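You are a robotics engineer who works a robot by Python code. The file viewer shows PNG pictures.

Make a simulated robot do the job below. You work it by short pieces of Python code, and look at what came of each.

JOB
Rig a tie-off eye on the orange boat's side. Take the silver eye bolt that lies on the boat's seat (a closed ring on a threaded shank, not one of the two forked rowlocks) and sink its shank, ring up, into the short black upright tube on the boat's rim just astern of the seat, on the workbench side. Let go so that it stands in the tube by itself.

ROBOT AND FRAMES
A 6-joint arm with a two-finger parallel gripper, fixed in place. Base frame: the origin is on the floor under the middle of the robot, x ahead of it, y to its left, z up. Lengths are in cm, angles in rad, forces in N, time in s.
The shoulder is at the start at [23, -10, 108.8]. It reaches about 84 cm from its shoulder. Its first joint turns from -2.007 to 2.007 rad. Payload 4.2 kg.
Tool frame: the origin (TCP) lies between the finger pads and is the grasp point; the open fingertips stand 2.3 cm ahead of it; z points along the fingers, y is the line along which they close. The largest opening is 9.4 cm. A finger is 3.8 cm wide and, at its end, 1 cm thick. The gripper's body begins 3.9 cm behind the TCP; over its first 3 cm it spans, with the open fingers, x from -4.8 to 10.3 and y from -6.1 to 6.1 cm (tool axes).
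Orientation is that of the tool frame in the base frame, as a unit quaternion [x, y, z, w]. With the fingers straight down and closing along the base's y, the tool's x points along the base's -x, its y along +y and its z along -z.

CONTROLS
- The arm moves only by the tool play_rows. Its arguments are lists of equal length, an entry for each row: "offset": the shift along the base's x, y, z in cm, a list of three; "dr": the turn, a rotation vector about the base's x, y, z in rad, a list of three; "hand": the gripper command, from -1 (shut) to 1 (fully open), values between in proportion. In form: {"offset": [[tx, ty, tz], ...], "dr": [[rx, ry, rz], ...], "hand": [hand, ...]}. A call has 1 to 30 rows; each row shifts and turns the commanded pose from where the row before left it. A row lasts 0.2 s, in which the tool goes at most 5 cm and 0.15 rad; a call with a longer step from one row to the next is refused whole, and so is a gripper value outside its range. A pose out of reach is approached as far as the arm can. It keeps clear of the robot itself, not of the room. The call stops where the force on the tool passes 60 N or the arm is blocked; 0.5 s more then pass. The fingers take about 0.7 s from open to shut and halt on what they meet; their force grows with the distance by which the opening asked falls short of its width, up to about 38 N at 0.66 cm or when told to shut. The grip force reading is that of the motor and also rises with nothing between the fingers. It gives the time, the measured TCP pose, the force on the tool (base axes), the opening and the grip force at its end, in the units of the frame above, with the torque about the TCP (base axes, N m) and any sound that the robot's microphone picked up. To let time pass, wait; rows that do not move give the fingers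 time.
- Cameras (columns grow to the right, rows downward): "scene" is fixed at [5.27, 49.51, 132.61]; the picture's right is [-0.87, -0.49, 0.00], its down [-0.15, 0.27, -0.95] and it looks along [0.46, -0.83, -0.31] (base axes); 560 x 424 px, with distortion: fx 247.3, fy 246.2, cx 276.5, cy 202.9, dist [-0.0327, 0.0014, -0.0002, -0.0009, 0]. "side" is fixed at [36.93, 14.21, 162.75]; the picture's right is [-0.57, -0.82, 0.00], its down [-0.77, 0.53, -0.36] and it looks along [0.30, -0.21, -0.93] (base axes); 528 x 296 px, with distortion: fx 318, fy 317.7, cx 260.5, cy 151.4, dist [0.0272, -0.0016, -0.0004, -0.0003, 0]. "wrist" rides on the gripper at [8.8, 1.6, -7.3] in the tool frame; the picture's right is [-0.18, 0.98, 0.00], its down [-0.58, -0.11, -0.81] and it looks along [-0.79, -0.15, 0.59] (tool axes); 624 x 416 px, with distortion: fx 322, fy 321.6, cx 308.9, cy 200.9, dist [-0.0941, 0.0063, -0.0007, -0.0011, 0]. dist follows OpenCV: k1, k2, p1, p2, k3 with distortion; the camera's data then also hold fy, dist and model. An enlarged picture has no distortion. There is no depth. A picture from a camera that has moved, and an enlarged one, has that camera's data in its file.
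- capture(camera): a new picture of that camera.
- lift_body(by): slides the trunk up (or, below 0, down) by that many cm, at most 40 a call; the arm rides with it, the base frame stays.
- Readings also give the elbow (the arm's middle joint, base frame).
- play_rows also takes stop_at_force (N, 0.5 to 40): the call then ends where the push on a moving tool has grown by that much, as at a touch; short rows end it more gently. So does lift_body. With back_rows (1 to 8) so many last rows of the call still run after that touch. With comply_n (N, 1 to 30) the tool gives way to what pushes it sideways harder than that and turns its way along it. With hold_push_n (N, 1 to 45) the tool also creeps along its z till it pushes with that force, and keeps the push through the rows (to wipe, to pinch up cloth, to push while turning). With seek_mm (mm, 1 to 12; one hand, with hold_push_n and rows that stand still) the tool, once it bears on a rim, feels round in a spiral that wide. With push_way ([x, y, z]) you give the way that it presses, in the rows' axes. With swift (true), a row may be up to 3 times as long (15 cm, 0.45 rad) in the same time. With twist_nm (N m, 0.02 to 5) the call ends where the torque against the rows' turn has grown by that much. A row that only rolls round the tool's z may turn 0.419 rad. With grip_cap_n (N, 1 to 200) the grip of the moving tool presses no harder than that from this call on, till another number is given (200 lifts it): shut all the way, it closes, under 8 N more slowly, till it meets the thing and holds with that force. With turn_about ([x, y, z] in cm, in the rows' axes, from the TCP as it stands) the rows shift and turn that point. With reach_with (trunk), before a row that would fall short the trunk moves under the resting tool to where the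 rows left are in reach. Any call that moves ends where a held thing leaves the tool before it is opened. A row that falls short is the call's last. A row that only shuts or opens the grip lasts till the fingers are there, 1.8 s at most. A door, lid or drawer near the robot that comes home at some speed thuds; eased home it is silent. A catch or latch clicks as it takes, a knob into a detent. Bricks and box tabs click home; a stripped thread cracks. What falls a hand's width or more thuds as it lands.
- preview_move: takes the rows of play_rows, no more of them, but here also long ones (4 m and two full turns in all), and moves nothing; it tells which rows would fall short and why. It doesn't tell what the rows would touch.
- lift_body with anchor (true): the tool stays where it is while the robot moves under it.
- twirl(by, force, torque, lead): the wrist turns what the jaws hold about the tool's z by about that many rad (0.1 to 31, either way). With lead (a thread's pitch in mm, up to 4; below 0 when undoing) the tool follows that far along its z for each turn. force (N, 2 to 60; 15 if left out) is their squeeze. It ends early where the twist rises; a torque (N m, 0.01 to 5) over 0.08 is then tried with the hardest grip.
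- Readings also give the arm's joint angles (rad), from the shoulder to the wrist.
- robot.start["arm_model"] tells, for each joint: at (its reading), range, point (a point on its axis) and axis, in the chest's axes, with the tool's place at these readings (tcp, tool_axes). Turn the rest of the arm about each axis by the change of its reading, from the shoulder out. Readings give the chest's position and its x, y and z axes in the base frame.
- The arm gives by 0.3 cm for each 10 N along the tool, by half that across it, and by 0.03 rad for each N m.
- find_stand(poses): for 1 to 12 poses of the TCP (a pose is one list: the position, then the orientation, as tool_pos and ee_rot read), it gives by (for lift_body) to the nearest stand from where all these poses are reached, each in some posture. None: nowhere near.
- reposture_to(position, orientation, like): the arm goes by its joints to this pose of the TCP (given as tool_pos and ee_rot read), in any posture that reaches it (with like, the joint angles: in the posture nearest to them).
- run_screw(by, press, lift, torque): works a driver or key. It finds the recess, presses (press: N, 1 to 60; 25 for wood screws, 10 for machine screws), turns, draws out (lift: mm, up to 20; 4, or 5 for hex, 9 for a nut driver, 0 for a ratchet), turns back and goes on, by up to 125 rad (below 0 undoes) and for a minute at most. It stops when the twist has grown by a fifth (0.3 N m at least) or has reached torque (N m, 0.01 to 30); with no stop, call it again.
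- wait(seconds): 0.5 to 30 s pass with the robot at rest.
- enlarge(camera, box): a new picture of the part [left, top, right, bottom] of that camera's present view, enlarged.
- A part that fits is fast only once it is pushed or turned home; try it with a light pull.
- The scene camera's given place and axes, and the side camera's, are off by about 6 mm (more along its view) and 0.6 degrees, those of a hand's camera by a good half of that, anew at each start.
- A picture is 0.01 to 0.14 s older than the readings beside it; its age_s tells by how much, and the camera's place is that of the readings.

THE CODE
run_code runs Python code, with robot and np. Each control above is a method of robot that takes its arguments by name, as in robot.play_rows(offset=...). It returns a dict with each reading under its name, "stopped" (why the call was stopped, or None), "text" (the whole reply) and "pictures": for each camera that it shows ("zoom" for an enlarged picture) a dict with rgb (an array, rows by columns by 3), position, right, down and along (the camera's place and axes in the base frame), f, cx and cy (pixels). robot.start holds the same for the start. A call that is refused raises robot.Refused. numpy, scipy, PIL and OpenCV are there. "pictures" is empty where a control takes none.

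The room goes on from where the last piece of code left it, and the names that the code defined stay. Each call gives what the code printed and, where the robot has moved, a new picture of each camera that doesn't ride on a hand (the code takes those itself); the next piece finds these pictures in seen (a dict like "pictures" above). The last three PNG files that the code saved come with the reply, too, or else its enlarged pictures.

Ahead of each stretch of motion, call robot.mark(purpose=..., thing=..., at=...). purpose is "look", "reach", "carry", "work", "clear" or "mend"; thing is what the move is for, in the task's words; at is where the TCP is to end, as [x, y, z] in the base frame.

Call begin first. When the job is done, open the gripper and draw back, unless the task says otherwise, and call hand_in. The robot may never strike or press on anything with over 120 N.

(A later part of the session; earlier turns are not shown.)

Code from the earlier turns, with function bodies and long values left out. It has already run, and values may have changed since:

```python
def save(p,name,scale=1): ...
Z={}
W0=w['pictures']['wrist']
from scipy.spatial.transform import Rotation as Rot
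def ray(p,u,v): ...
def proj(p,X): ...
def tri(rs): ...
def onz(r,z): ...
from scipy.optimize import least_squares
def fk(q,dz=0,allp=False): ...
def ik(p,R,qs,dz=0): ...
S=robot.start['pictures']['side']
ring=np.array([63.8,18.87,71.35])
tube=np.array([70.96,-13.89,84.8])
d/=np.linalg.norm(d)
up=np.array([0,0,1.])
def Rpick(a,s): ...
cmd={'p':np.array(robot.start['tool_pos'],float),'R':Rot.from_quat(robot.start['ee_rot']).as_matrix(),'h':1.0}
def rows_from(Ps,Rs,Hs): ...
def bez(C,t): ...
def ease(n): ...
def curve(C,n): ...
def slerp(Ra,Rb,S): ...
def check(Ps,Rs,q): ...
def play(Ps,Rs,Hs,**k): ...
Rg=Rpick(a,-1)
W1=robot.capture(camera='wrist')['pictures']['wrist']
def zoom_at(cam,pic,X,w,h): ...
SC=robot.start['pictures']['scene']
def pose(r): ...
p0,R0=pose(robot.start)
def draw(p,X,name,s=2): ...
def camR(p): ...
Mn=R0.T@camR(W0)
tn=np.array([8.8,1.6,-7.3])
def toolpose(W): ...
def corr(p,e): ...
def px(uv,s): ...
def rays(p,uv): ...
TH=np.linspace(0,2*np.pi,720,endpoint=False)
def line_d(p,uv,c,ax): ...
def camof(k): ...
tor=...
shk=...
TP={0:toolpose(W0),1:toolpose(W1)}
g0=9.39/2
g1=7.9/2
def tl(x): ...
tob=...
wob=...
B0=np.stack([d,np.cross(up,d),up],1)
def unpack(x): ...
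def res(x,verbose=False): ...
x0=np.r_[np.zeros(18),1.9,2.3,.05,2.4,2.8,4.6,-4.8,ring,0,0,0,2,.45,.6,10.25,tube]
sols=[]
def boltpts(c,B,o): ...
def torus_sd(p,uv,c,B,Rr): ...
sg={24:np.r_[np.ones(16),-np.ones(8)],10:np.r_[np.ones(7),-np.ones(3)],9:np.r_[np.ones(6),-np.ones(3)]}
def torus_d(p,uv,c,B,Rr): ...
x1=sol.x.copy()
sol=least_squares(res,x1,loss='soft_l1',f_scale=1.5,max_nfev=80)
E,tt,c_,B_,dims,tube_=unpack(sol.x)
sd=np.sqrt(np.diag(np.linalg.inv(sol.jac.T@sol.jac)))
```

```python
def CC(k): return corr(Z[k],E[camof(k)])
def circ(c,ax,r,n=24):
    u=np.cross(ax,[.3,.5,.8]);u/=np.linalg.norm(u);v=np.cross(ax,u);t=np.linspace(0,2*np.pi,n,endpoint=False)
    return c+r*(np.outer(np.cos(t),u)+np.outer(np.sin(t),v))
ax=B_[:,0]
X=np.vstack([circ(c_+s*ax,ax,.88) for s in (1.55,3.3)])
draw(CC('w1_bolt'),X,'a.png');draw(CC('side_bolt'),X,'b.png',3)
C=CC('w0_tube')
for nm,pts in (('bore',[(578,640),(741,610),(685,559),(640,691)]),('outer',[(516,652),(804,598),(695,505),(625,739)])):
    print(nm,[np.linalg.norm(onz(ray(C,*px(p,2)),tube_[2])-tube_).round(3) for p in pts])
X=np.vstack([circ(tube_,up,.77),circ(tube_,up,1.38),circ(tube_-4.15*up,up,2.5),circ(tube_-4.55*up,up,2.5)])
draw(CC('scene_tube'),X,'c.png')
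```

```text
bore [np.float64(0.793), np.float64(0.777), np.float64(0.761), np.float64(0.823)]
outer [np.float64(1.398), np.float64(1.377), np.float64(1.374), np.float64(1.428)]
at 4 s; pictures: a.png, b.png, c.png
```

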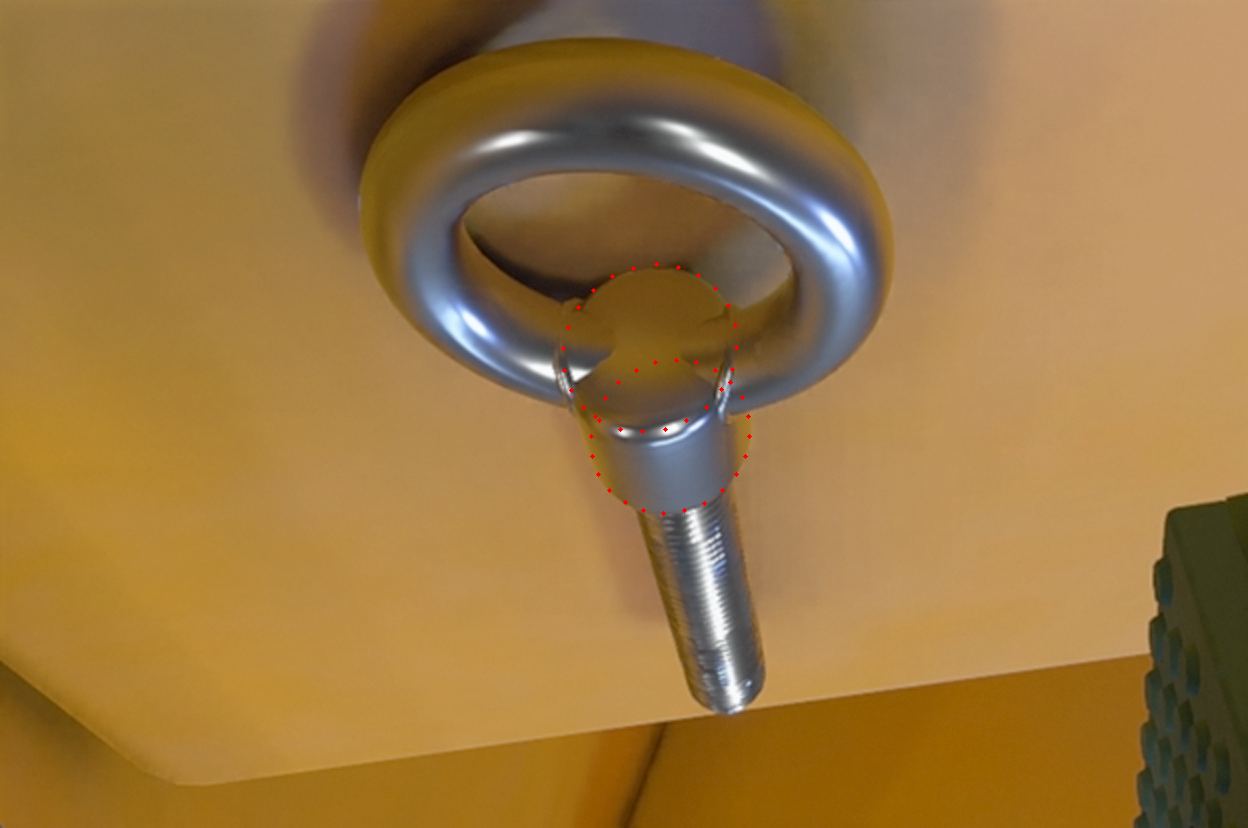

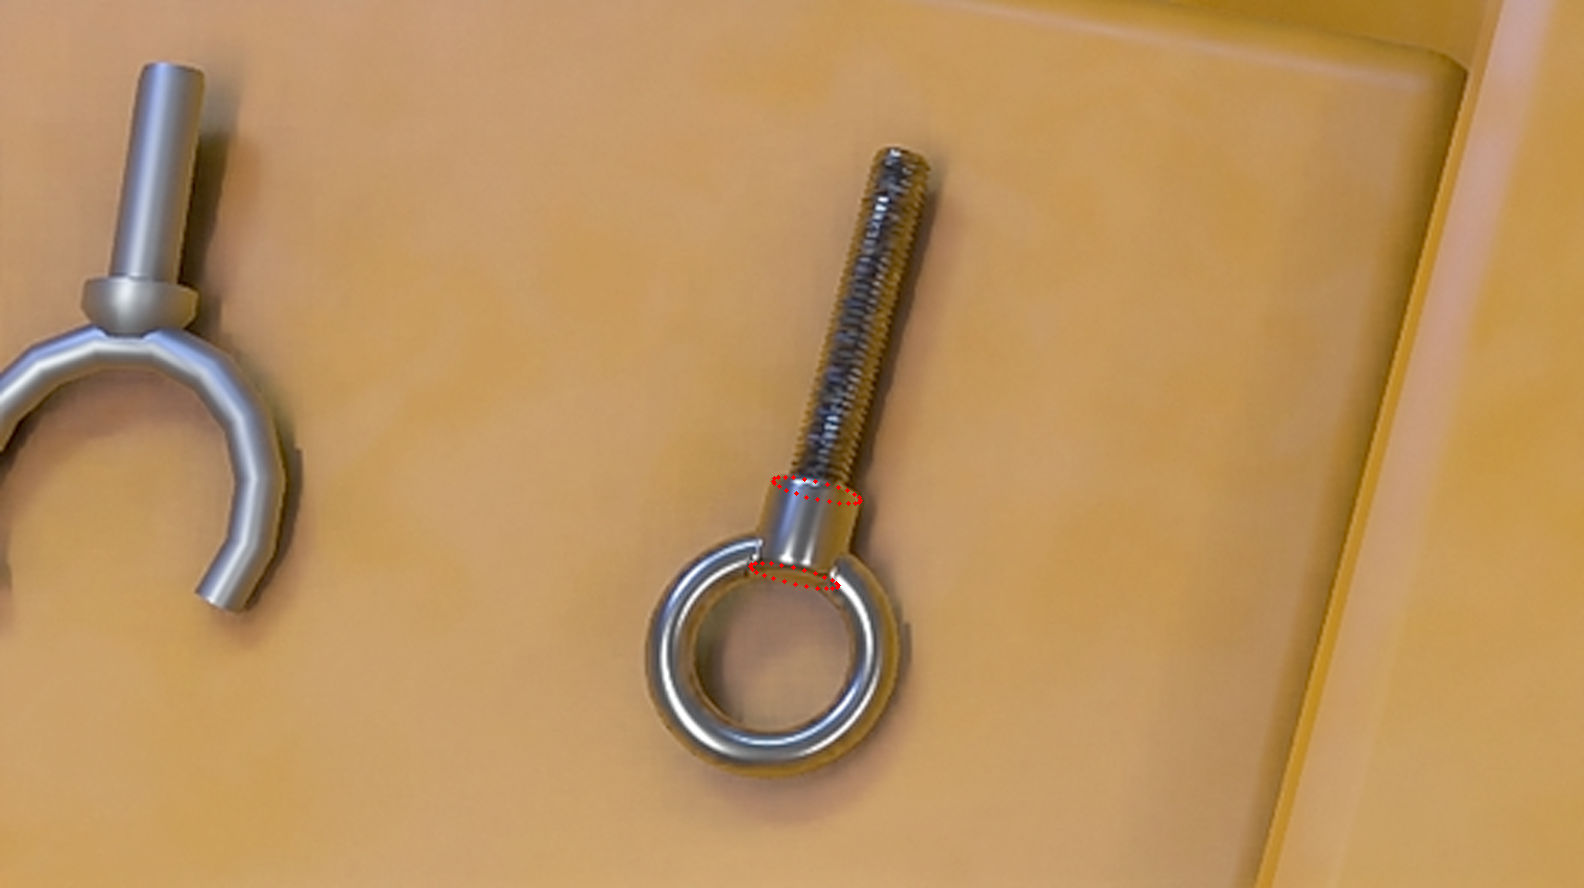

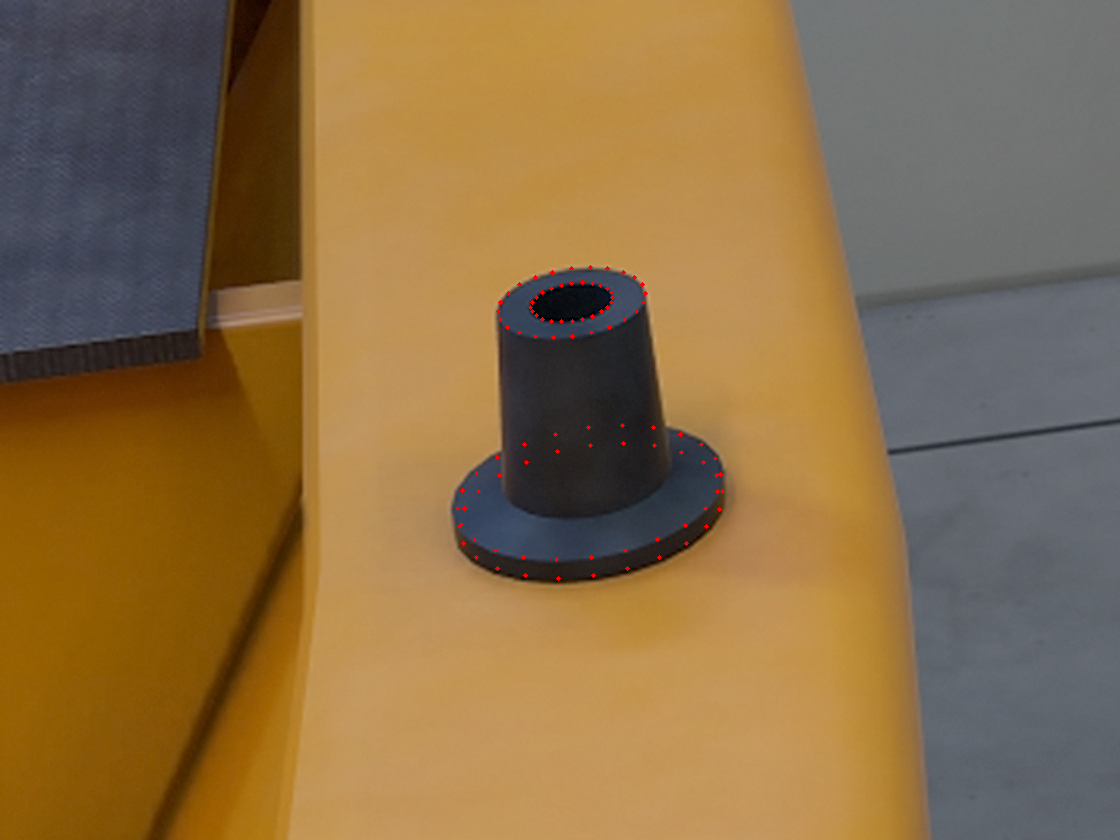

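```python
d=ax.copy();d[2]=0;d/=np.linalg.norm(d)
a=np.radians(35);Rg=Rpick(a,-1)
Rr,rr,rs_,Ln=dims
surf=np.array([c_+(Rr+rr*np.cos(ph))*(np.cos(th)*B_[:,0]+np.sin(th)*B_[:,1])+rr*np.sin(ph)*B_[:,2] for th in TH[::4] for ph in TH[::20]])
seat=surf[:,2].min()
T=(surf-c_)@Rg
xmin=T[np.abs(T[:,1])>.82,0].min()
cx_=1.93-xmin                      # ring centre's x in the tool frame
hT=seat+0.15+2.3*np.cos(a)+1.9*np.sin(a)
cz_=((hT-c_[2])-cx_*np.sin(a))/np.cos(a)
ring_t=np.array([cx_,0,cz_]);Pg_true=c_-Rg@ring_t
bias=cmd['p']-TP[1][0]
Pg=Pg_true+bias
print(seat,ring_t,Pg_true,bias)
n=9
Ps=curve([cmd['p'],Pg+3.5*up-1.5*d,Pg],n);Rs=slerp(cmd['R'],Rg,ease(n));Hs=cmd['h']+(0.22-cmd['h'])*ease(n)
robot.mark(purpose='reach',thing='silver eye bolt',at=Pg.tolist())
r2=play(Ps,Rs,Hs)
W2=robot.capture(camera='wrist')['pictures']['wrist'];Z['W2']=W2;TP[2]=toolpose(W2)
print(TP[2][0],TP[2][1].T@(c_-TP[2][0]))
C=CC('W2');draw(C,boltpts(c_,B_,C['position']),'a.png')
```

```text
69.79594985595813 [ 3.957  0.    -0.027] [66.549 16.876 72.92 ] [-0.214  0.23   0.167]
t: 6.6
tool_pos: [66.38, 17.1, 73.26]
ee_rot: [0.366, 0.881, -0.117, 0.276]
force: [0.5, -0.1, -0.7]
torque: [0.02, 0.06, -0.03]
finger_gap: 5.69
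grasp_force: 0.3
joint angles: [-0.85, 1.339, 0.0, 1.403, 0.658, 0.367, 1.384]
elbow: [45.97, 16.11, 113.41]
joints allow a turn about the tool's z of: [1.571, -4.363]
trunk travel left (down, up): [-68.3, 30.7]
chest position: [23.01, 0.03, 108.73]
chest axes: [[1.0, 0.0, -0.0001], [0.0, 1.0, 0.0], [0.0001, 0.0, 1.0]]
[66.475 17.038 73.068] [ 3.905 -0.05   0.187]
at 7 s; pictures: scene, side, a.png
```

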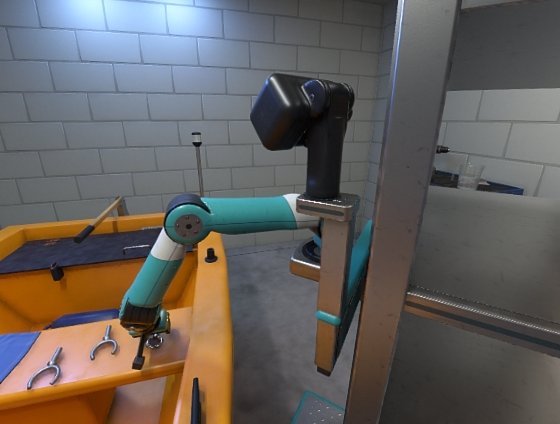

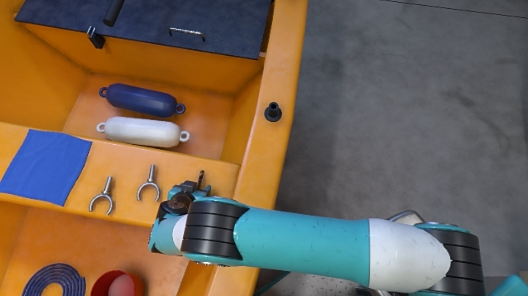

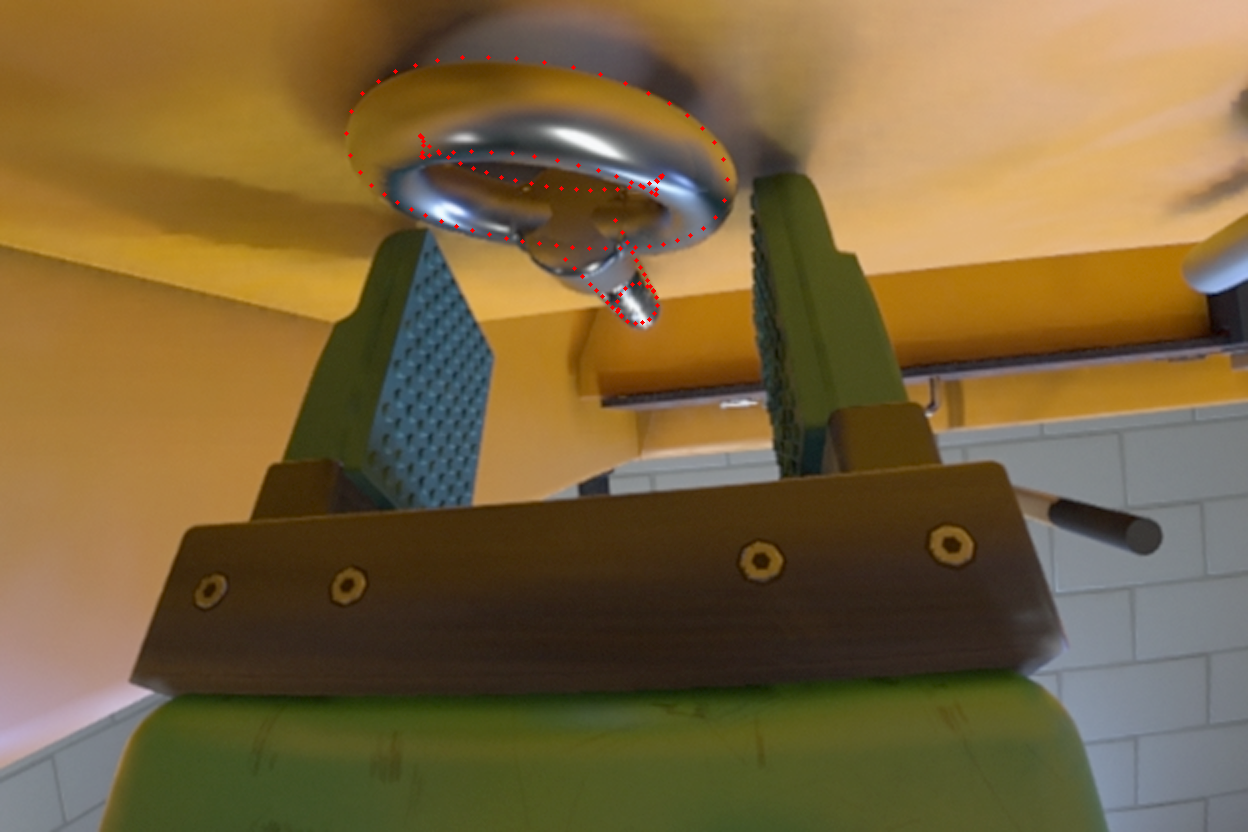

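```python
robot.mark(purpose='reach',thing='silver eye bolt',at=Pg.tolist())
n=6
Pc=cmd['p']+0.10*d-0.04*up
Ps=[cmd['p']+(Pc-cmd['p'])*min(1,(i+1)/2) for i in range(n)]
r3=play(Ps,[Rg]*n,[-0.1,-0.4,-0.6,-0.8,-1,-1])
W3=robot.capture(camera='wrist')['pictures']['wrist'];Z['W3']=W3;TP[3]=toolpose(W3)
print(TP[3][0],TP[3][1].T@(c_-TP[3][0]))
Z['w3_bolt']=robot.enlarge(camera='wrist',box=[150,20,400,186])['pictures']['zoom']
C=CC('w3_bolt');draw(C,boltpts(c_,B_,C['position']),'a.png')
Z['sc3']=zoom_at('scene',SC,c_+3*d,72,54)
C=CC('sc3');draw(C,boltpts(c_,B_,C['position']),'b.png')
Z['si3']=zoom_at('side',S,c_+5*d,88,50)
C=CC('si3');draw(C,boltpts(c_,B_,C['position']),'c.png')
```

```text
t: 8.8
tool_pos: [66.4, 17.06, 73.26]
ee_rot: [0.367, 0.88, -0.116, 0.277]
force: [0.4, -0.5, 0.2]
mean force: [0.12, -0.01, 0.67]
torque: [0.0, 0.07, 0.02]
finger_gap: 1.65
grasp_force: 34.3
joint angles: [-0.85, 1.339, 0.0, 1.408, 0.658, 0.36, 1.389]
elbow: [45.97, 16.11, 113.41]
joints allow a turn about the tool's z of: [1.571, -4.363]
trunk travel left (down, up): [-68.3, 30.7]
chest position: [23.0, 0.03, 108.73]
chest axes: [[1.0, 0.0, 0.0], [0.0, 1.0, 0.0], [0.0, 0.0, 1.0]]
[66.5   17.011 73.077] [ 3.94  -0.062  0.17 ]
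at 9 s; pictures: scene, side, a.png, b.png, c.png
```

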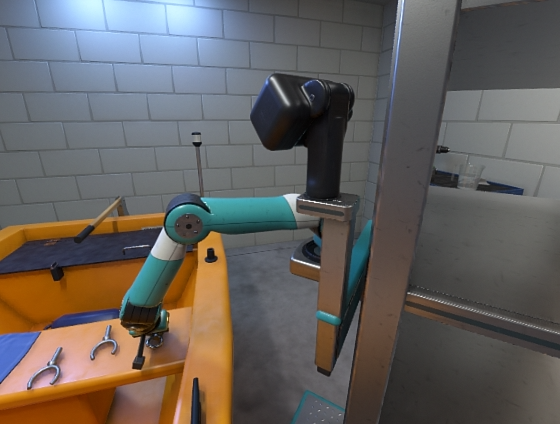

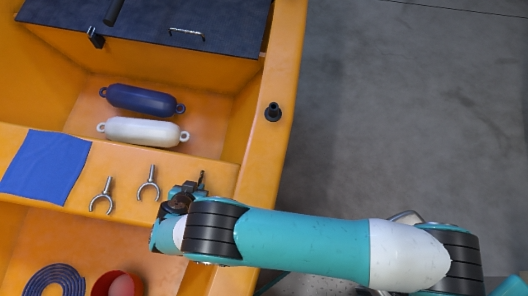

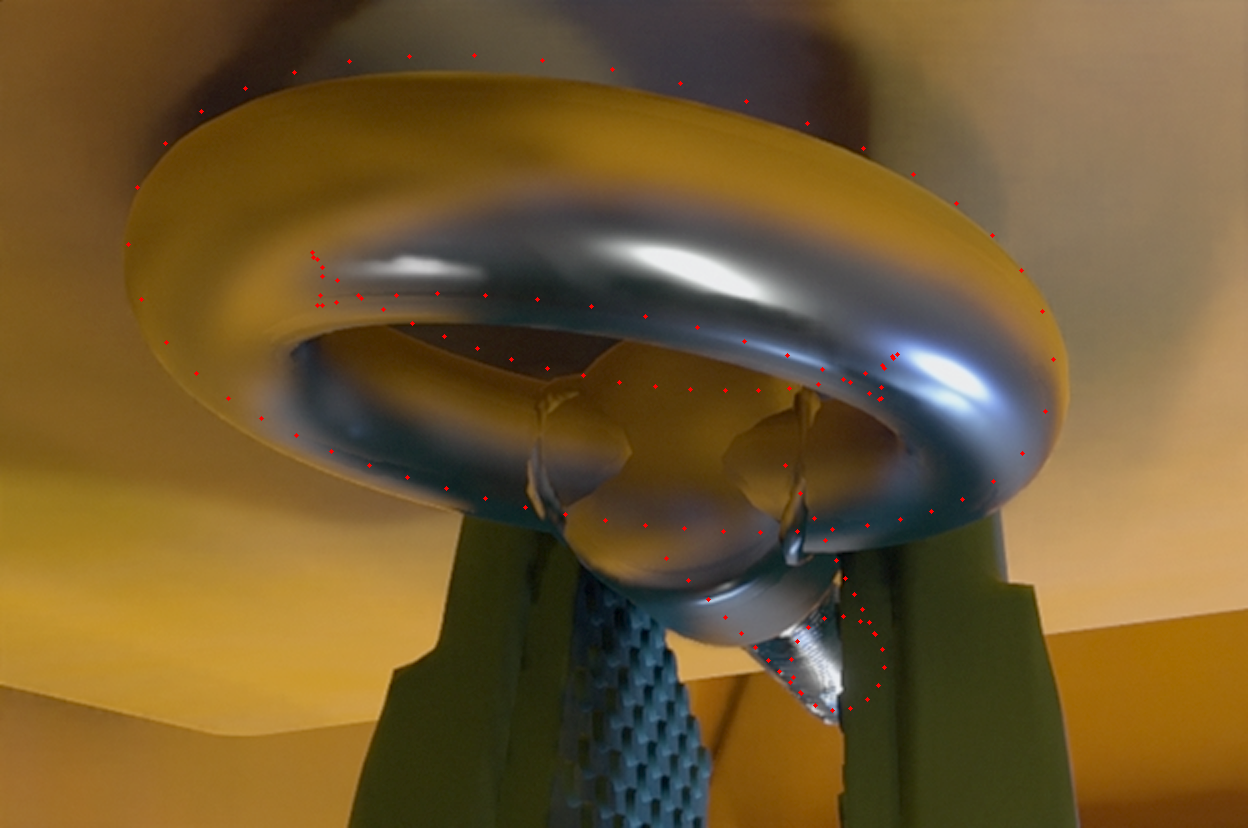

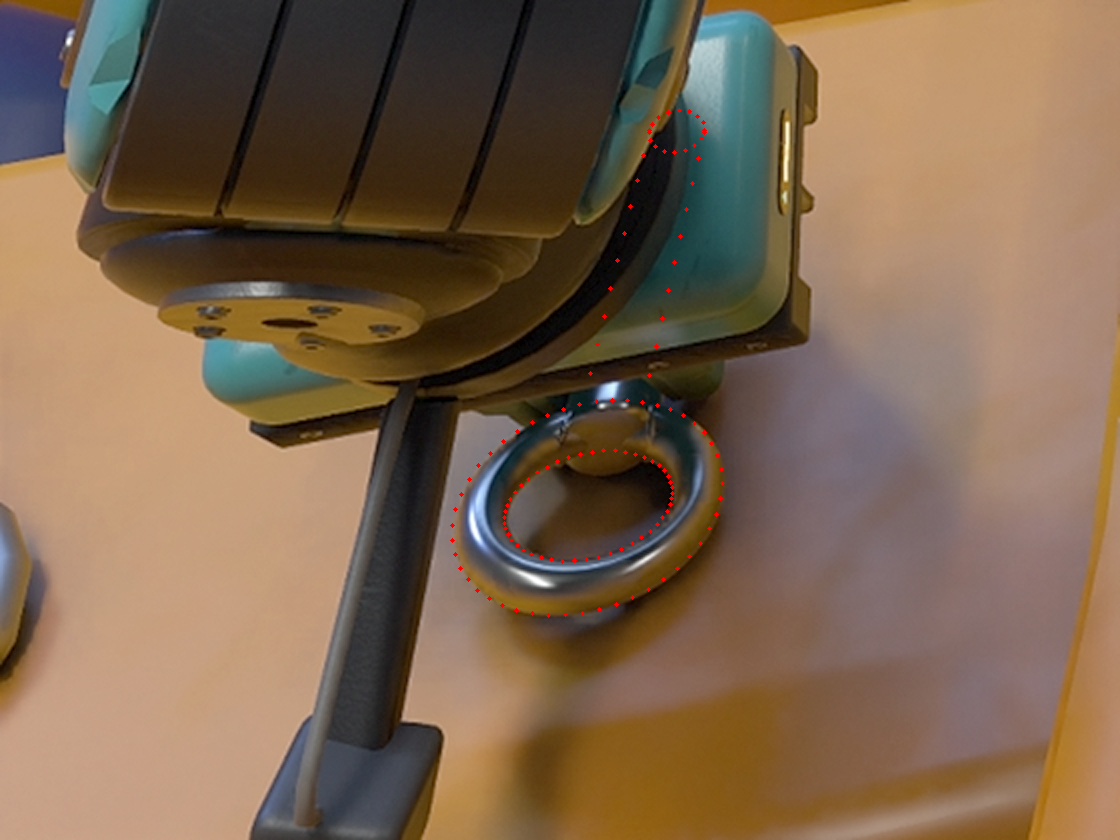

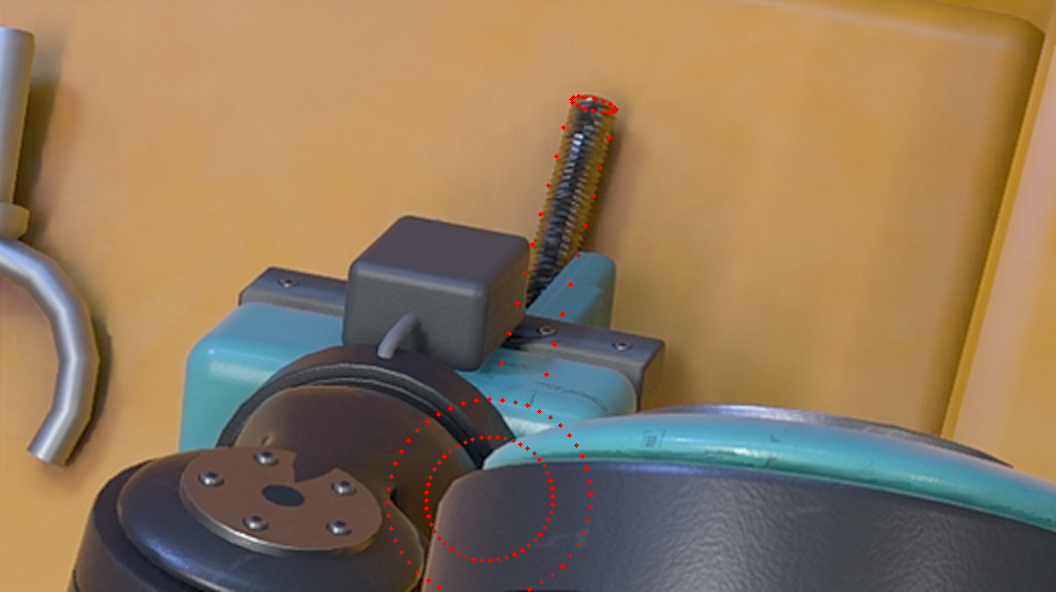

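```python
print('pole',onz(ray(SC,203.5,218),79.85))
ring_t=np.array([3.98,0,0.08]);ax_t=Rg.T@d;tip_t=ring_t+Ln*ax_t
Rdown=Rot.from_rotvec(np.cross(d,-up)*np.pi/2).as_matrix()
bias=np.array([-0.05,0.15,0.1])
def plan(yaw,n=26):
    Ri=Rot.from_rotvec(up*np.radians(yaw)).as_matrix()@Rdown@Rg
    Pi=tube_+1.6*up-Ri@tip_t+bias
    Ps=curve([cmd['p'],cmd['p']+22*up,Pi+13*up+np.array([0,4,0]),Pi],n)
    t=np.clip((np.arange(1,n+1)-2)/(n-3),0,1)
    Rs=slerp(cmd['R'],Ri,3*t**2-2*t**3)
    return Ps,Rs
for yaw in (-50,-60):
    Ps,Rs=plan(yaw);q=np.array(r3['joint angles']);print(yaw)
    for P,Q in zip(Ps,Rs):
        q,e=ik(P,Q,q);print(P.round(1),(P+Q@tip_t).round(1),q.round(2),round(e,2))
    print(ik(Ps[-1]-6*up,Rs[-1],q))
    rw=rows_from(Ps,Rs,[-1]*len(Ps))
    print(np.linalg.norm(rw['offset'],axis=1).max(),np.linalg.norm(rw['dr'],axis=1).max(),robot.preview_move(**rw)['text'])
```

```text
pole [107.979 -46.82   79.85 ]
-50
[66.4 17.  73.3] [71.4 12.  70.9] [-0.85  1.33  0.    1.41  0.66  0.36  1.39] 0.0
[66.4 17.  73.9] [71.4 12.  71.5] [-0.85  1.31  0.    1.43  0.66  0.36  1.39] 0.0
[66.4 17.  74.9] [71.4 12.  72.5] [-0.85  1.28  0.    1.45  0.65  0.37  1.39] 0.0
[66.4 16.8 76.2] [71.3 11.8 73.7] [-0.83  1.24  0.    1.49  0.63  0.37  1.4 ] 0.0
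[66.5 16.6 77.9] [71.2 11.6 75. ] [-0.81  1.18  0.    1.54  0.59  0.37  1.41] 0.0
[66.6 16.1 79.7] [71.1 11.2 76.6] [-0.78  1.11  0.    1.59  0.53  0.36  1.43] 0.0
[66.7 15.4 81.8] [71.  10.6 78.2] [-0.74  1.04  0.    1.65  0.47  0.36  1.45] 0.0
[66.8 14.5 83.9] [70.9  9.7 79.9] [-0.69  0.96  0.    1.71  0.39  0.36  1.47] 0.0
[67.  13.2 86.2] [70.8  8.7 81.6] [-0.63  0.88  0.    1.76  0.3   0.37  1.48] 0.0
[67.3 11.7 88.3] [70.8  7.5 83.3] [-0.55  0.81  0.    1.81  0.2   0.38  1.49] 0.0
[67.5  9.9 90.4] [70.7  6.  84.9] [-0.46  0.74  0.    1.84  0.09  0.39  1.5 ] 0.0
[67.9  7.9 92.4] [70.7  4.4 86.4] [-0.36  0.68  0.    1.87 -0.03  0.42  1.51] 0.0
[68.2  5.6 94.1] [70.7  2.6 87.8] [-0.25  0.64  0.    1.88 -0.16  0.45  1.52] 0.0
[68.6  3.2 95.7] [70.7  0.7 89. ] [-0.14  0.62  0.    1.88 -0.29  0.48  1.53] 0.0
[69.   0.7 96.9] [70.7 -1.2 89.9] [-0.03  0.62  0.    1.87 -0.42  0.52  1.56] 0.0
[69.3 -1.9 97.9] [70.8 -3.2 90.7] [ 0.08  0.63  0.    1.84 -0.56  0.56  1.59] 0.0
[69.7 -4.5 98.5] [70.9 -5.1 91.2] [ 0.19  0.66  0.    1.8  -0.69  0.6   1.63] 0.0
[70.1 -7.  98.7] [71.  -7.  91.4] [ 0.28  0.71  0.    1.75 -0.81  0.64  1.68] 0.0
[70.4 -9.3 98.6] [71.1 -8.8 91.2] [ 0.36  0.77  0.    1.69 -0.92  0.67  1.74] 0.0
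[ 70.6 -11.4  98. ] [ 71.2 -10.4  90.7] [ 0.42  0.83  0.    1.63 -1.02  0.68  1.8 ] 0.0
[ 70.8 -13.1  97.1] [ 71.3 -11.6  89.8] [ 0.47  0.9   0.    1.58 -1.11  0.69  1.85] 0.0
[ 71.  -14.3  96. ] [ 71.3 -12.5  88.8] [ 0.51  0.96  0.    1.53 -1.17  0.69  1.89] 0.0
[ 71.  -15.1  94.9] [ 71.3 -13.   87.8] [ 0.53  1.01  0.    1.49 -1.21  0.69  1.91] 0.0
[ 71.1 -15.5  94. ] [ 71.3 -13.3  86.9] [ 0.54  1.05  0.    1.47 -1.23  0.68  1.93] 0.0
[ 71.1 -15.8  93.4] [ 71.3 -13.4  86.3] [ 0.55  1.07  0.    1.45 -1.24  0.68  1.93] 0.0
[ 71.1 -15.8  93.2] [ 71.3 -13.5  86.1] [ 0.55  1.07  0.    1.45 -1.24  0.68  1.92] 0.0
(array([ 0.548,  1.196,  0.   ,  1.41 , -1.173,  0.648,  1.825]), np.float64(4.7339206887492356e-14))
2.882200449088681 0.1140823743036819 every row is in reach
-60
[66.4 17.  73.3] [71.4 12.  70.9] [-0.85  1.33  0.    1.41  0.66  0.36  1.39] 0.0
[66.4 17.  73.9] [71.4 12.  71.5] [-0.85  1.31  0.    1.43  0.66  0.36  1.39] 0.0
[66.4 17.  74.9] [71.4 12.  72.5] [-0.85  1.28  0.    1.45  0.65  0.37  1.39] 0.0
[66.4 16.8 76.2] [71.3 11.8 73.7] [-0.83  1.24  0.    1.49  0.63  0.36  1.4 ] 0.0
[66.5 16.6 77.8] [71.2 11.6 75. ] [-0.81  1.18  0.    1.54  0.59  0.36  1.42] 0.0
[66.5 16.1 79.7] [71.1 11.1 76.6] [-0.79  1.11  0.    1.6   0.54  0.36  1.45] 0.0
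[66.6 15.4 81.8] [71.  10.5 78.2] [-0.75  1.04  0.    1.66  0.47  0.35  1.48] 0.0
[66.8 14.5 83.9] [70.9  9.7 79.9] [-0.7   0.96  0.    1.71  0.39  0.35  1.5 ] 0.0
[67.  13.3 86.1] [70.7  8.6 81.7] [-0.63  0.88  0.    1.77  0.31  0.34  1.53] 0.0
[67.2 11.7 88.3] [70.6  7.4 83.4] [-0.56  0.8   0.    1.82  0.21  0.34  1.55] 0.0
[67.4  9.9 90.4] [70.6  5.9 85. ] [-0.47  0.73  0.    1.87  0.1   0.35  1.56] 0.0
[67.7  7.9 92.4] [70.5  4.3 86.5] [-0.37  0.67  0.    1.9  -0.01  0.36  1.58] 0.0
[68.   5.6 94.1] [70.5  2.5 87.8] [-0.26  0.63  0.    1.92 -0.14  0.37  1.59] 0.0
[68.4  3.2 95.7] [70.5  0.7 89. ] [-0.15  0.6   0.    1.93 -0.26  0.4   1.6 ] 0.0
[68.7  0.7 96.9] [70.5 -1.3 90. ] [-0.03  0.59  0.    1.93 -0.39  0.42  1.62] 0.0
[69.1 -1.9 97.9] [70.6 -3.2 90.7] [ 0.08  0.6   0.    1.91 -0.52  0.45  1.65] 0.0
[69.4 -4.4 98.5] [70.7 -5.2 91.2] [ 0.19  0.62  0.    1.89 -0.64  0.48  1.68] 0.0
[69.7 -7.  98.7] [70.8 -7.1 91.4] [ 0.28  0.66  0.    1.85 -0.76  0.5   1.72] 0.0
[70.  -9.3 98.6] [71.  -8.9 91.2] [ 0.36  0.71  0.    1.81 -0.86  0.52  1.76] 0.0
[ 70.3 -11.4  98. ] [ 71.1 -10.4  90.7] [ 0.43  0.77  0.    1.77 -0.94  0.53  1.8 ] 0.0
[ 70.5 -13.   97.1] [ 71.2 -11.6  89.8] [ 0.48  0.83  0.    1.73 -1.01  0.54  1.83] 0.0
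[ 70.6 -14.2  96. ] [ 71.3 -12.5  88.8] [ 0.52  0.89  0.    1.69 -1.06  0.53  1.85] 0.0
[ 70.6 -15.   94.9] [ 71.3 -13.   87.8] [ 0.55  0.93  0.    1.66 -1.1   0.53  1.87] 0.0
[ 70.7 -15.5  94. ] [ 71.3 -13.3  86.9] [ 0.56  0.97  0.    1.65 -1.12  0.52  1.87] 0.0
[ 70.7 -15.7  93.4] [ 71.3 -13.4  86.3] [ 0.57  0.99  0.    1.64 -1.12  0.52  1.87] 0.0
[ 70.7 -15.7  93.2] [ 71.3 -13.5  86.1] [ 0.57  0.99  0.    1.63 -1.12  0.52  1.87] 0.0
(array([ 0.563,  1.127,  0.   ,  1.589, -1.075,  0.473,  1.78 ]), np.float64(2.849555677917597e-14))
2.8764534558508856 0.11884745043774292 every row is in reach
at 9 s; pictures: scene, side
```

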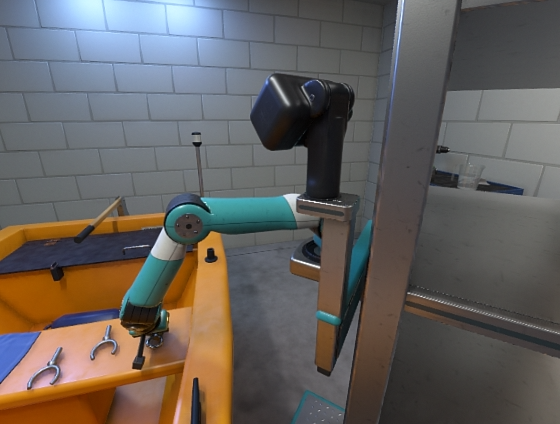

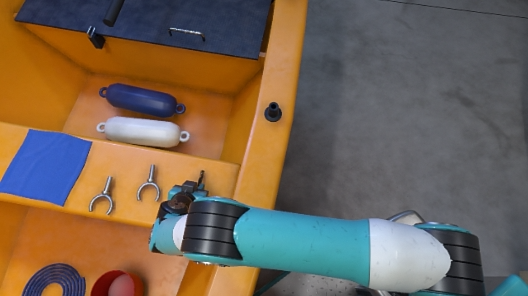

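```python
Ps,Rs=plan(-55)
robot.mark(purpose='carry',thing='silver eye bolt',at=(Ps[-1]-5.8*up).tolist())
r4=play(Ps,Rs,[-1]*len(Ps))
W4=robot.capture(camera='wrist')['pictures']['wrist'];Z['W4']=W4;TP[4]=toolpose(W4)
Bt=Rg.T@B_
c4=TP[4][0]+TP[4][1]@ring_t;B4=TP[4][1]@Bt
print(TP[4][0],c4+Ln*B4[:,0],B4[:,0])
Z['w4']=robot.enlarge(camera='wrist',box=[150,20,400,186])['pictures']['zoom']
Z['sc4']=zoom_at('scene',SC,tube_+6*up,64,48)
Z['si4']=zoom_at('side',S,tube_+6*up,88,50)
for k,nm in (('w4','a.png'),('sc4','b.png'),('si4','c.png')):
    C=CC(k);draw(C,np.vstack([boltpts(c4,B4,C['position']),circ(tube_,up,.8,12)]),nm)
```

```text
t: 14.3
tool_pos: [70.84, -15.69, 93.28]
ee_rot: [0.682, 0.567, 0.353, -0.298]
force: [0.2, 0.4, -1.3]
torque: [-0.02, 0.0, 0.03]
finger_gap: 1.65
grasp_force: 34.5
joint angles: [0.559, 1.028, 0.0, 1.553, -1.169, 0.597, 1.89]
elbow: [50.13, -26.79, 124.05]
joints allow a turn about the tool's z of: [1.047, -4.887]
trunk travel left (down, up): [-68.3, 30.7]
chest position: [23.02, 0.01, 108.73]
chest axes: [[1.0, 0.0, -0.0002], [0.0, 1.0, 0.0001], [0.0002, -0.0001, 1.0]]
[ 70.726 -15.947  93.185] [ 71.111 -13.641  86.12 ] [-0.006  0.    -1.   ]
at 14 s; pictures: scene, side, a.png, b.png, c.png
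```

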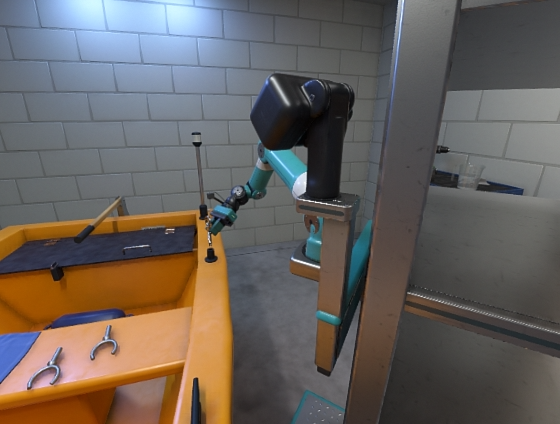

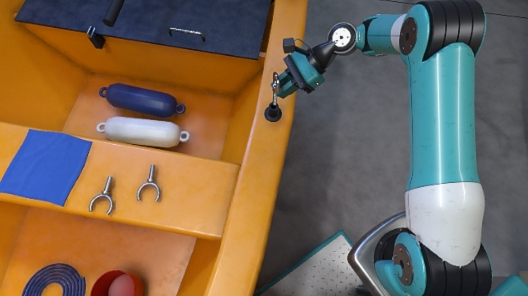

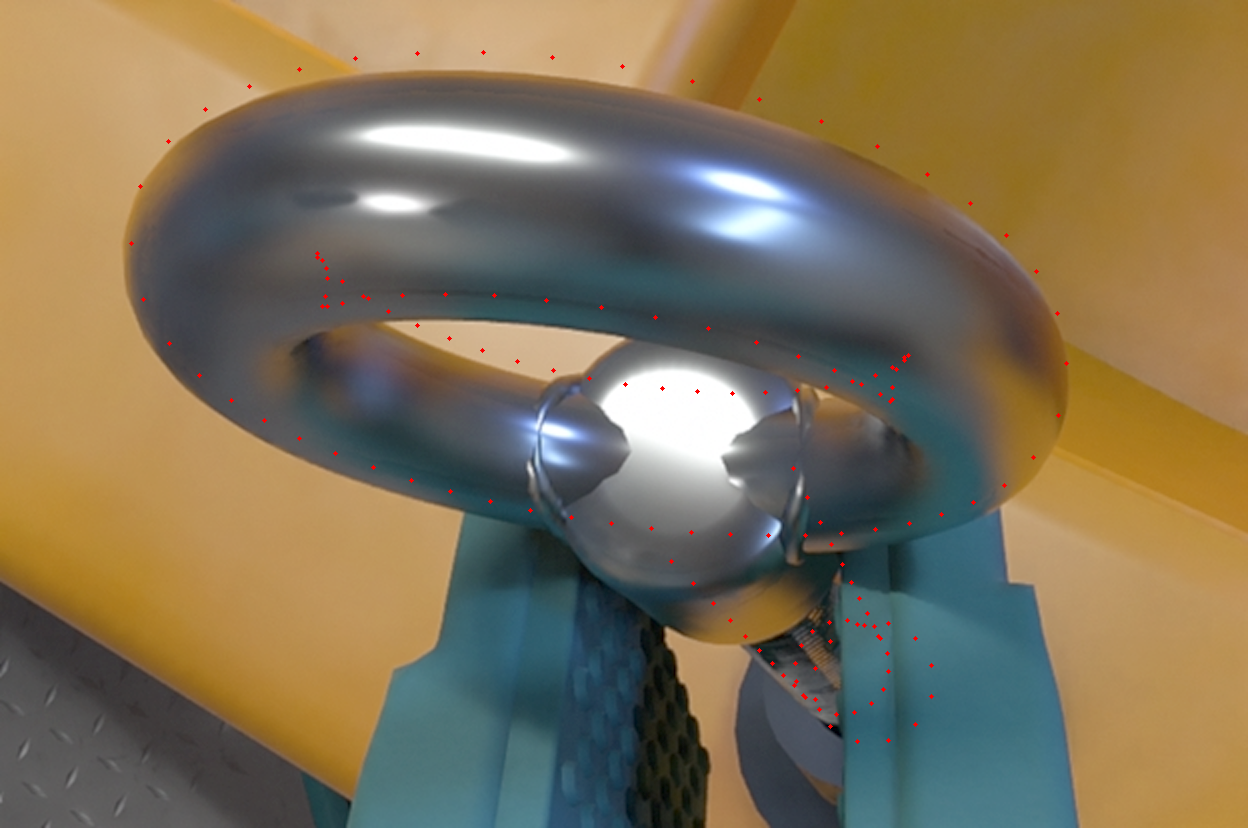

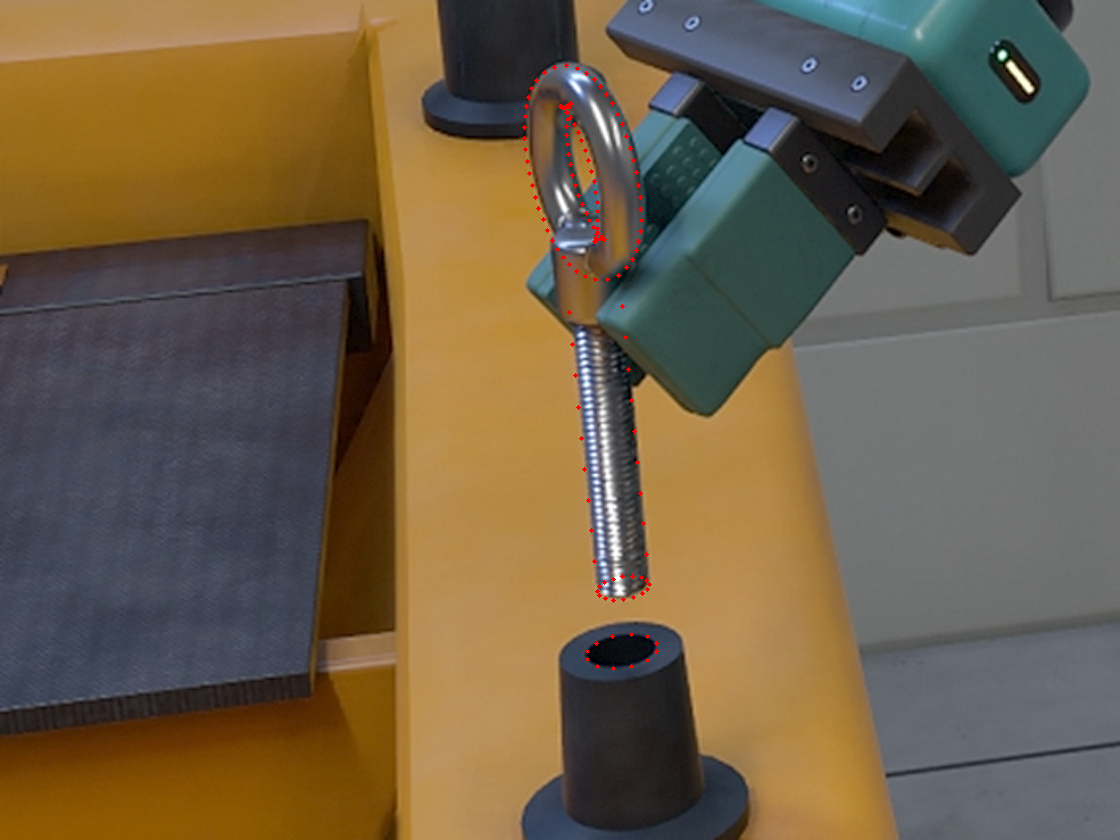

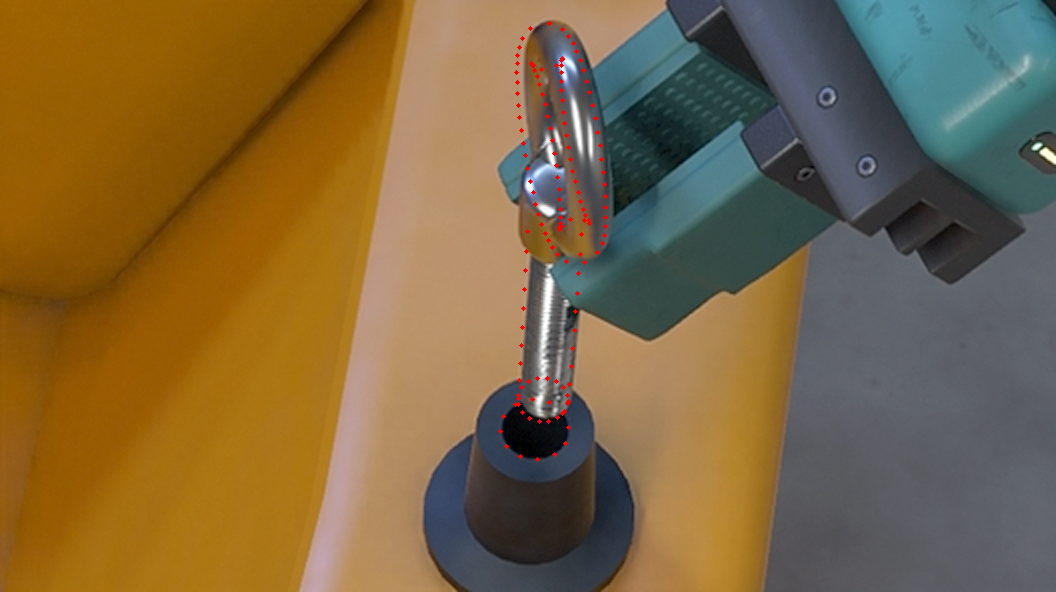

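```python
Z['sc4b']=zoom_at('scene',SC,tube_+1.5*up,32,24)
Z['si4b']=zoom_at('side',S,tube_+1.5*up,44,25)
for k,nm in (('sc4b','b.png'),('si4b','c.png')):
    C=CC(k);draw(C,np.array([tube_,c4+Ln*B4[:,0]]),nm);print(C['f'],proj(C,[tube_,c4+Ln*B4[:,0]])*2+.5)
```

```text
3436.8 [[628.751 514.028]
 [630.453 412.272]]
3779.8 [[563.807 361.143]
 [580.684 301.355]]
at 14 s; pictures: b.png, c.png
```

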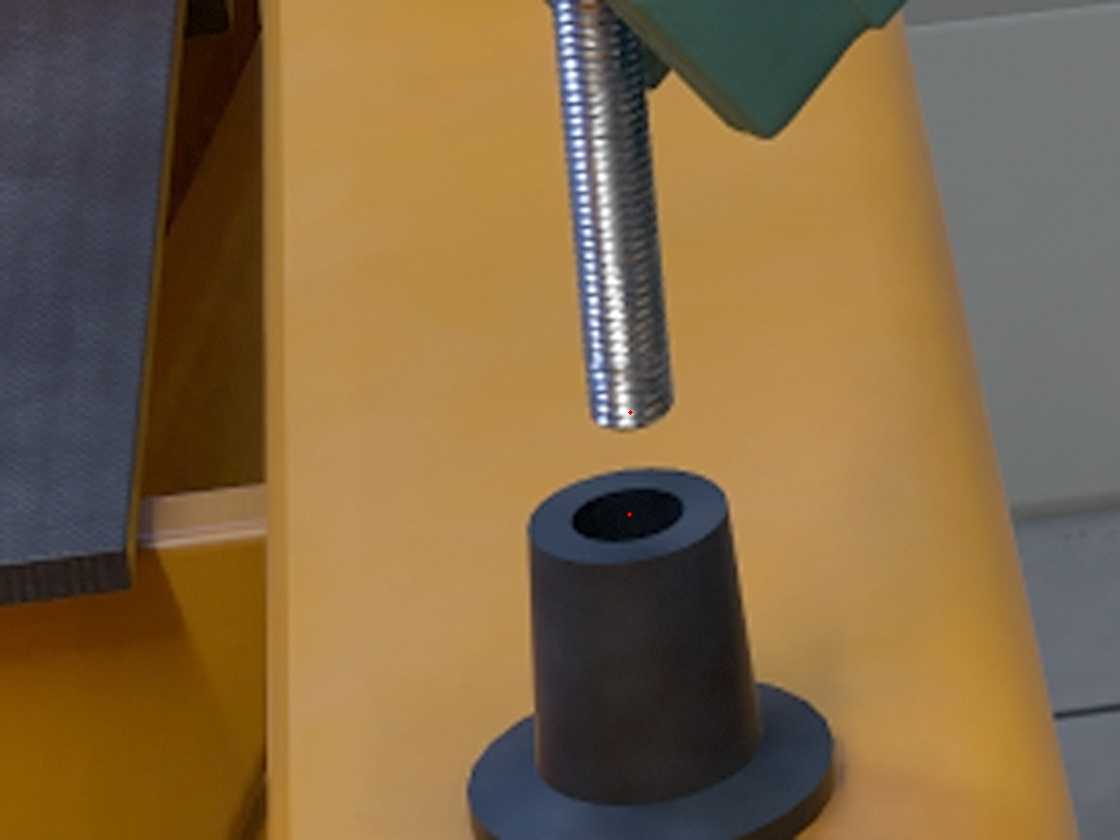

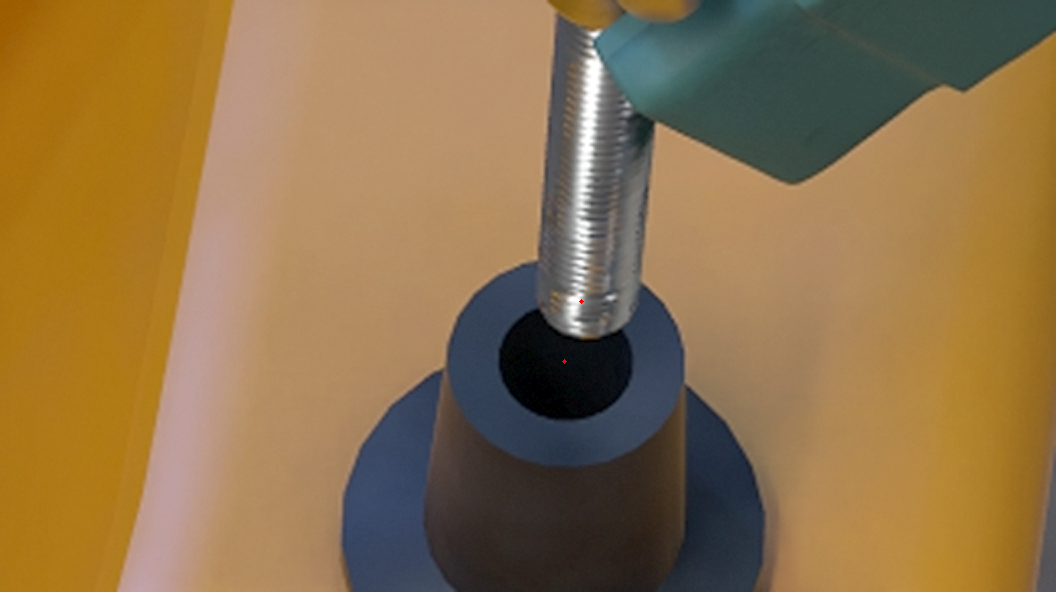

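```python
Ca,Cb=CC('sc4b'),CC('si4b')
m=tri([ray(Ca,*px((628,514),2)),ray(Cb,*px((566,361),2))])
t4=tri([ray(Ca,*px((633,410),2)),ray(Cb,*px((588,295),2))])
print(m,t4,t4[0]-m[0],sep='\n')
# whole bolt fit
tw=px([(124,260),(160,155),(270,92),(440,71),(640,88),(800,133),(950,213),(1040,300),(1068,400),(1040,475),(930,537),(460,512),(300,455),(170,366)],2)
twi=px([(440,321),(600,334)],2)
sh={'sc4b':px([(555,10),(589,400),(654,140),(674,395)],2),'si4b':px([(555,25),(538,285),(655,130),(640,290)],2),'w4':px([(745,648),(820,716)],2)}
def f(x):
    c=x[:3];B=Rot.from_rotvec(x[3:6]).as_matrix()@B4;dw=x[6:9]
    Cw=CC('w4');Cw['position']=Cw['position']+dw
    o=[dw/.1,(torus_sd(Cw,tw,c,B,Rr)-rr)/.02,(torus_sd(Cw,twi,c,B,Rr)+rr)/.02]
    for k,uv in sh.items(): o.append((line_d(Cw if k=='w4' else CC(k),uv,c,B[:,0])-.59)/.03)
    for C,uv in ((Ca,(633,410)),(Cb,(588,295))):
        oo,D=ray(C,*px(uv,2));o.append(np.cross(c+(Ln-.03)*B[:,0]-oo,D)/.04)
    o.append([(np.linalg.norm(onz(ray(Cw,*px(p,2)),m[0][2])-m[0])-1.39)/.04 for p in [(764,695),(780,745),(835,786)]])
    return np.concatenate(o)
s=least_squares(f,np.r_[c4,np.zeros(6)]);Bf=Rot.from_rotvec(s.x[3:6]).as_matrix()@B4
tipf=s.x[:3]+Ln*Bf[:,0]
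print(s.cost,s.x,Bf[:,0],tipf-m[0])
```

```text
(array([ 71.327, -13.642,  84.434]), [np.float64(0.017590125117738567), np.float64(0.017590125117771194)], [np.float64(104.001109126608), np.float64(89.32284464718691)])
(array([ 71.155, -13.758,  86.091]), [np.float64(0.015856838211070128), np.float64(0.01585683821105887)], [np.float64(103.2024466079478), np.float64(87.85468335283784)])
[-0.172 -0.116  1.658]
8.016411531249597 [ 71.183 -13.789  96.335  -0.     -0.005  -0.008   0.042  -0.013  -0.153] [-0.001  0.    -1.   ] [-0.15  -0.146  1.619]
at 14 s; pictures: none, as the robot has not moved
```

```python
P0=cmd['p'].copy();Ri=cmd['R']
Pend=P0+np.array([.16,.13,-5.9])
robot.mark(purpose='carry',thing='silver eye bolt into the black tube',at=Pend.tolist())
Ps=[P0+np.array([.16,.13,0])*f_-up*z for f_,z in ((.5,.35),(1,.85),(1,1.25))]
r5=play(Ps,[Ri]*3,[-1]*3)
Z['sc5']=zoom_at('scene',SC,tube_+1.5*up,32,24)
Z['si5']=zoom_at('side',S,tube_+1.5*up,44,25)
for k,nm in (('sc5','b.png'),('si5','c.png')):
    C=CC(k);draw(C,np.vstack([circ(m[0]+.4*up,up,.6,16)]),nm)
```

```text
t: 15.2
tool_pos: [71.04, -15.7, 92.0]
ee_rot: [0.682, 0.568, 0.353, -0.297]
force: [0.6, 0.2, -1.1]
torque: [-0.05, 0.0, 0.0]
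finger_gap: 1.65
grasp_force: 34.7
joint angles: [0.555, 1.056, 0.0, 1.539, -1.159, 0.59, 1.874]
elbow: [50.36, -26.96, 122.85]
joints allow a turn about the tool's z of: [1.047, -4.887]
trunk travel left (down, up): [-68.3, 30.7]
chest position: [23.01, 0.01, 108.73]
chest axes: [[1.0, 0.0, -0.0001], [0.0, 1.0, 0.0001], [0.0001, -0.0001, 1.0]]
at 15 s; pictures: scene, side, b.png, c.png
```

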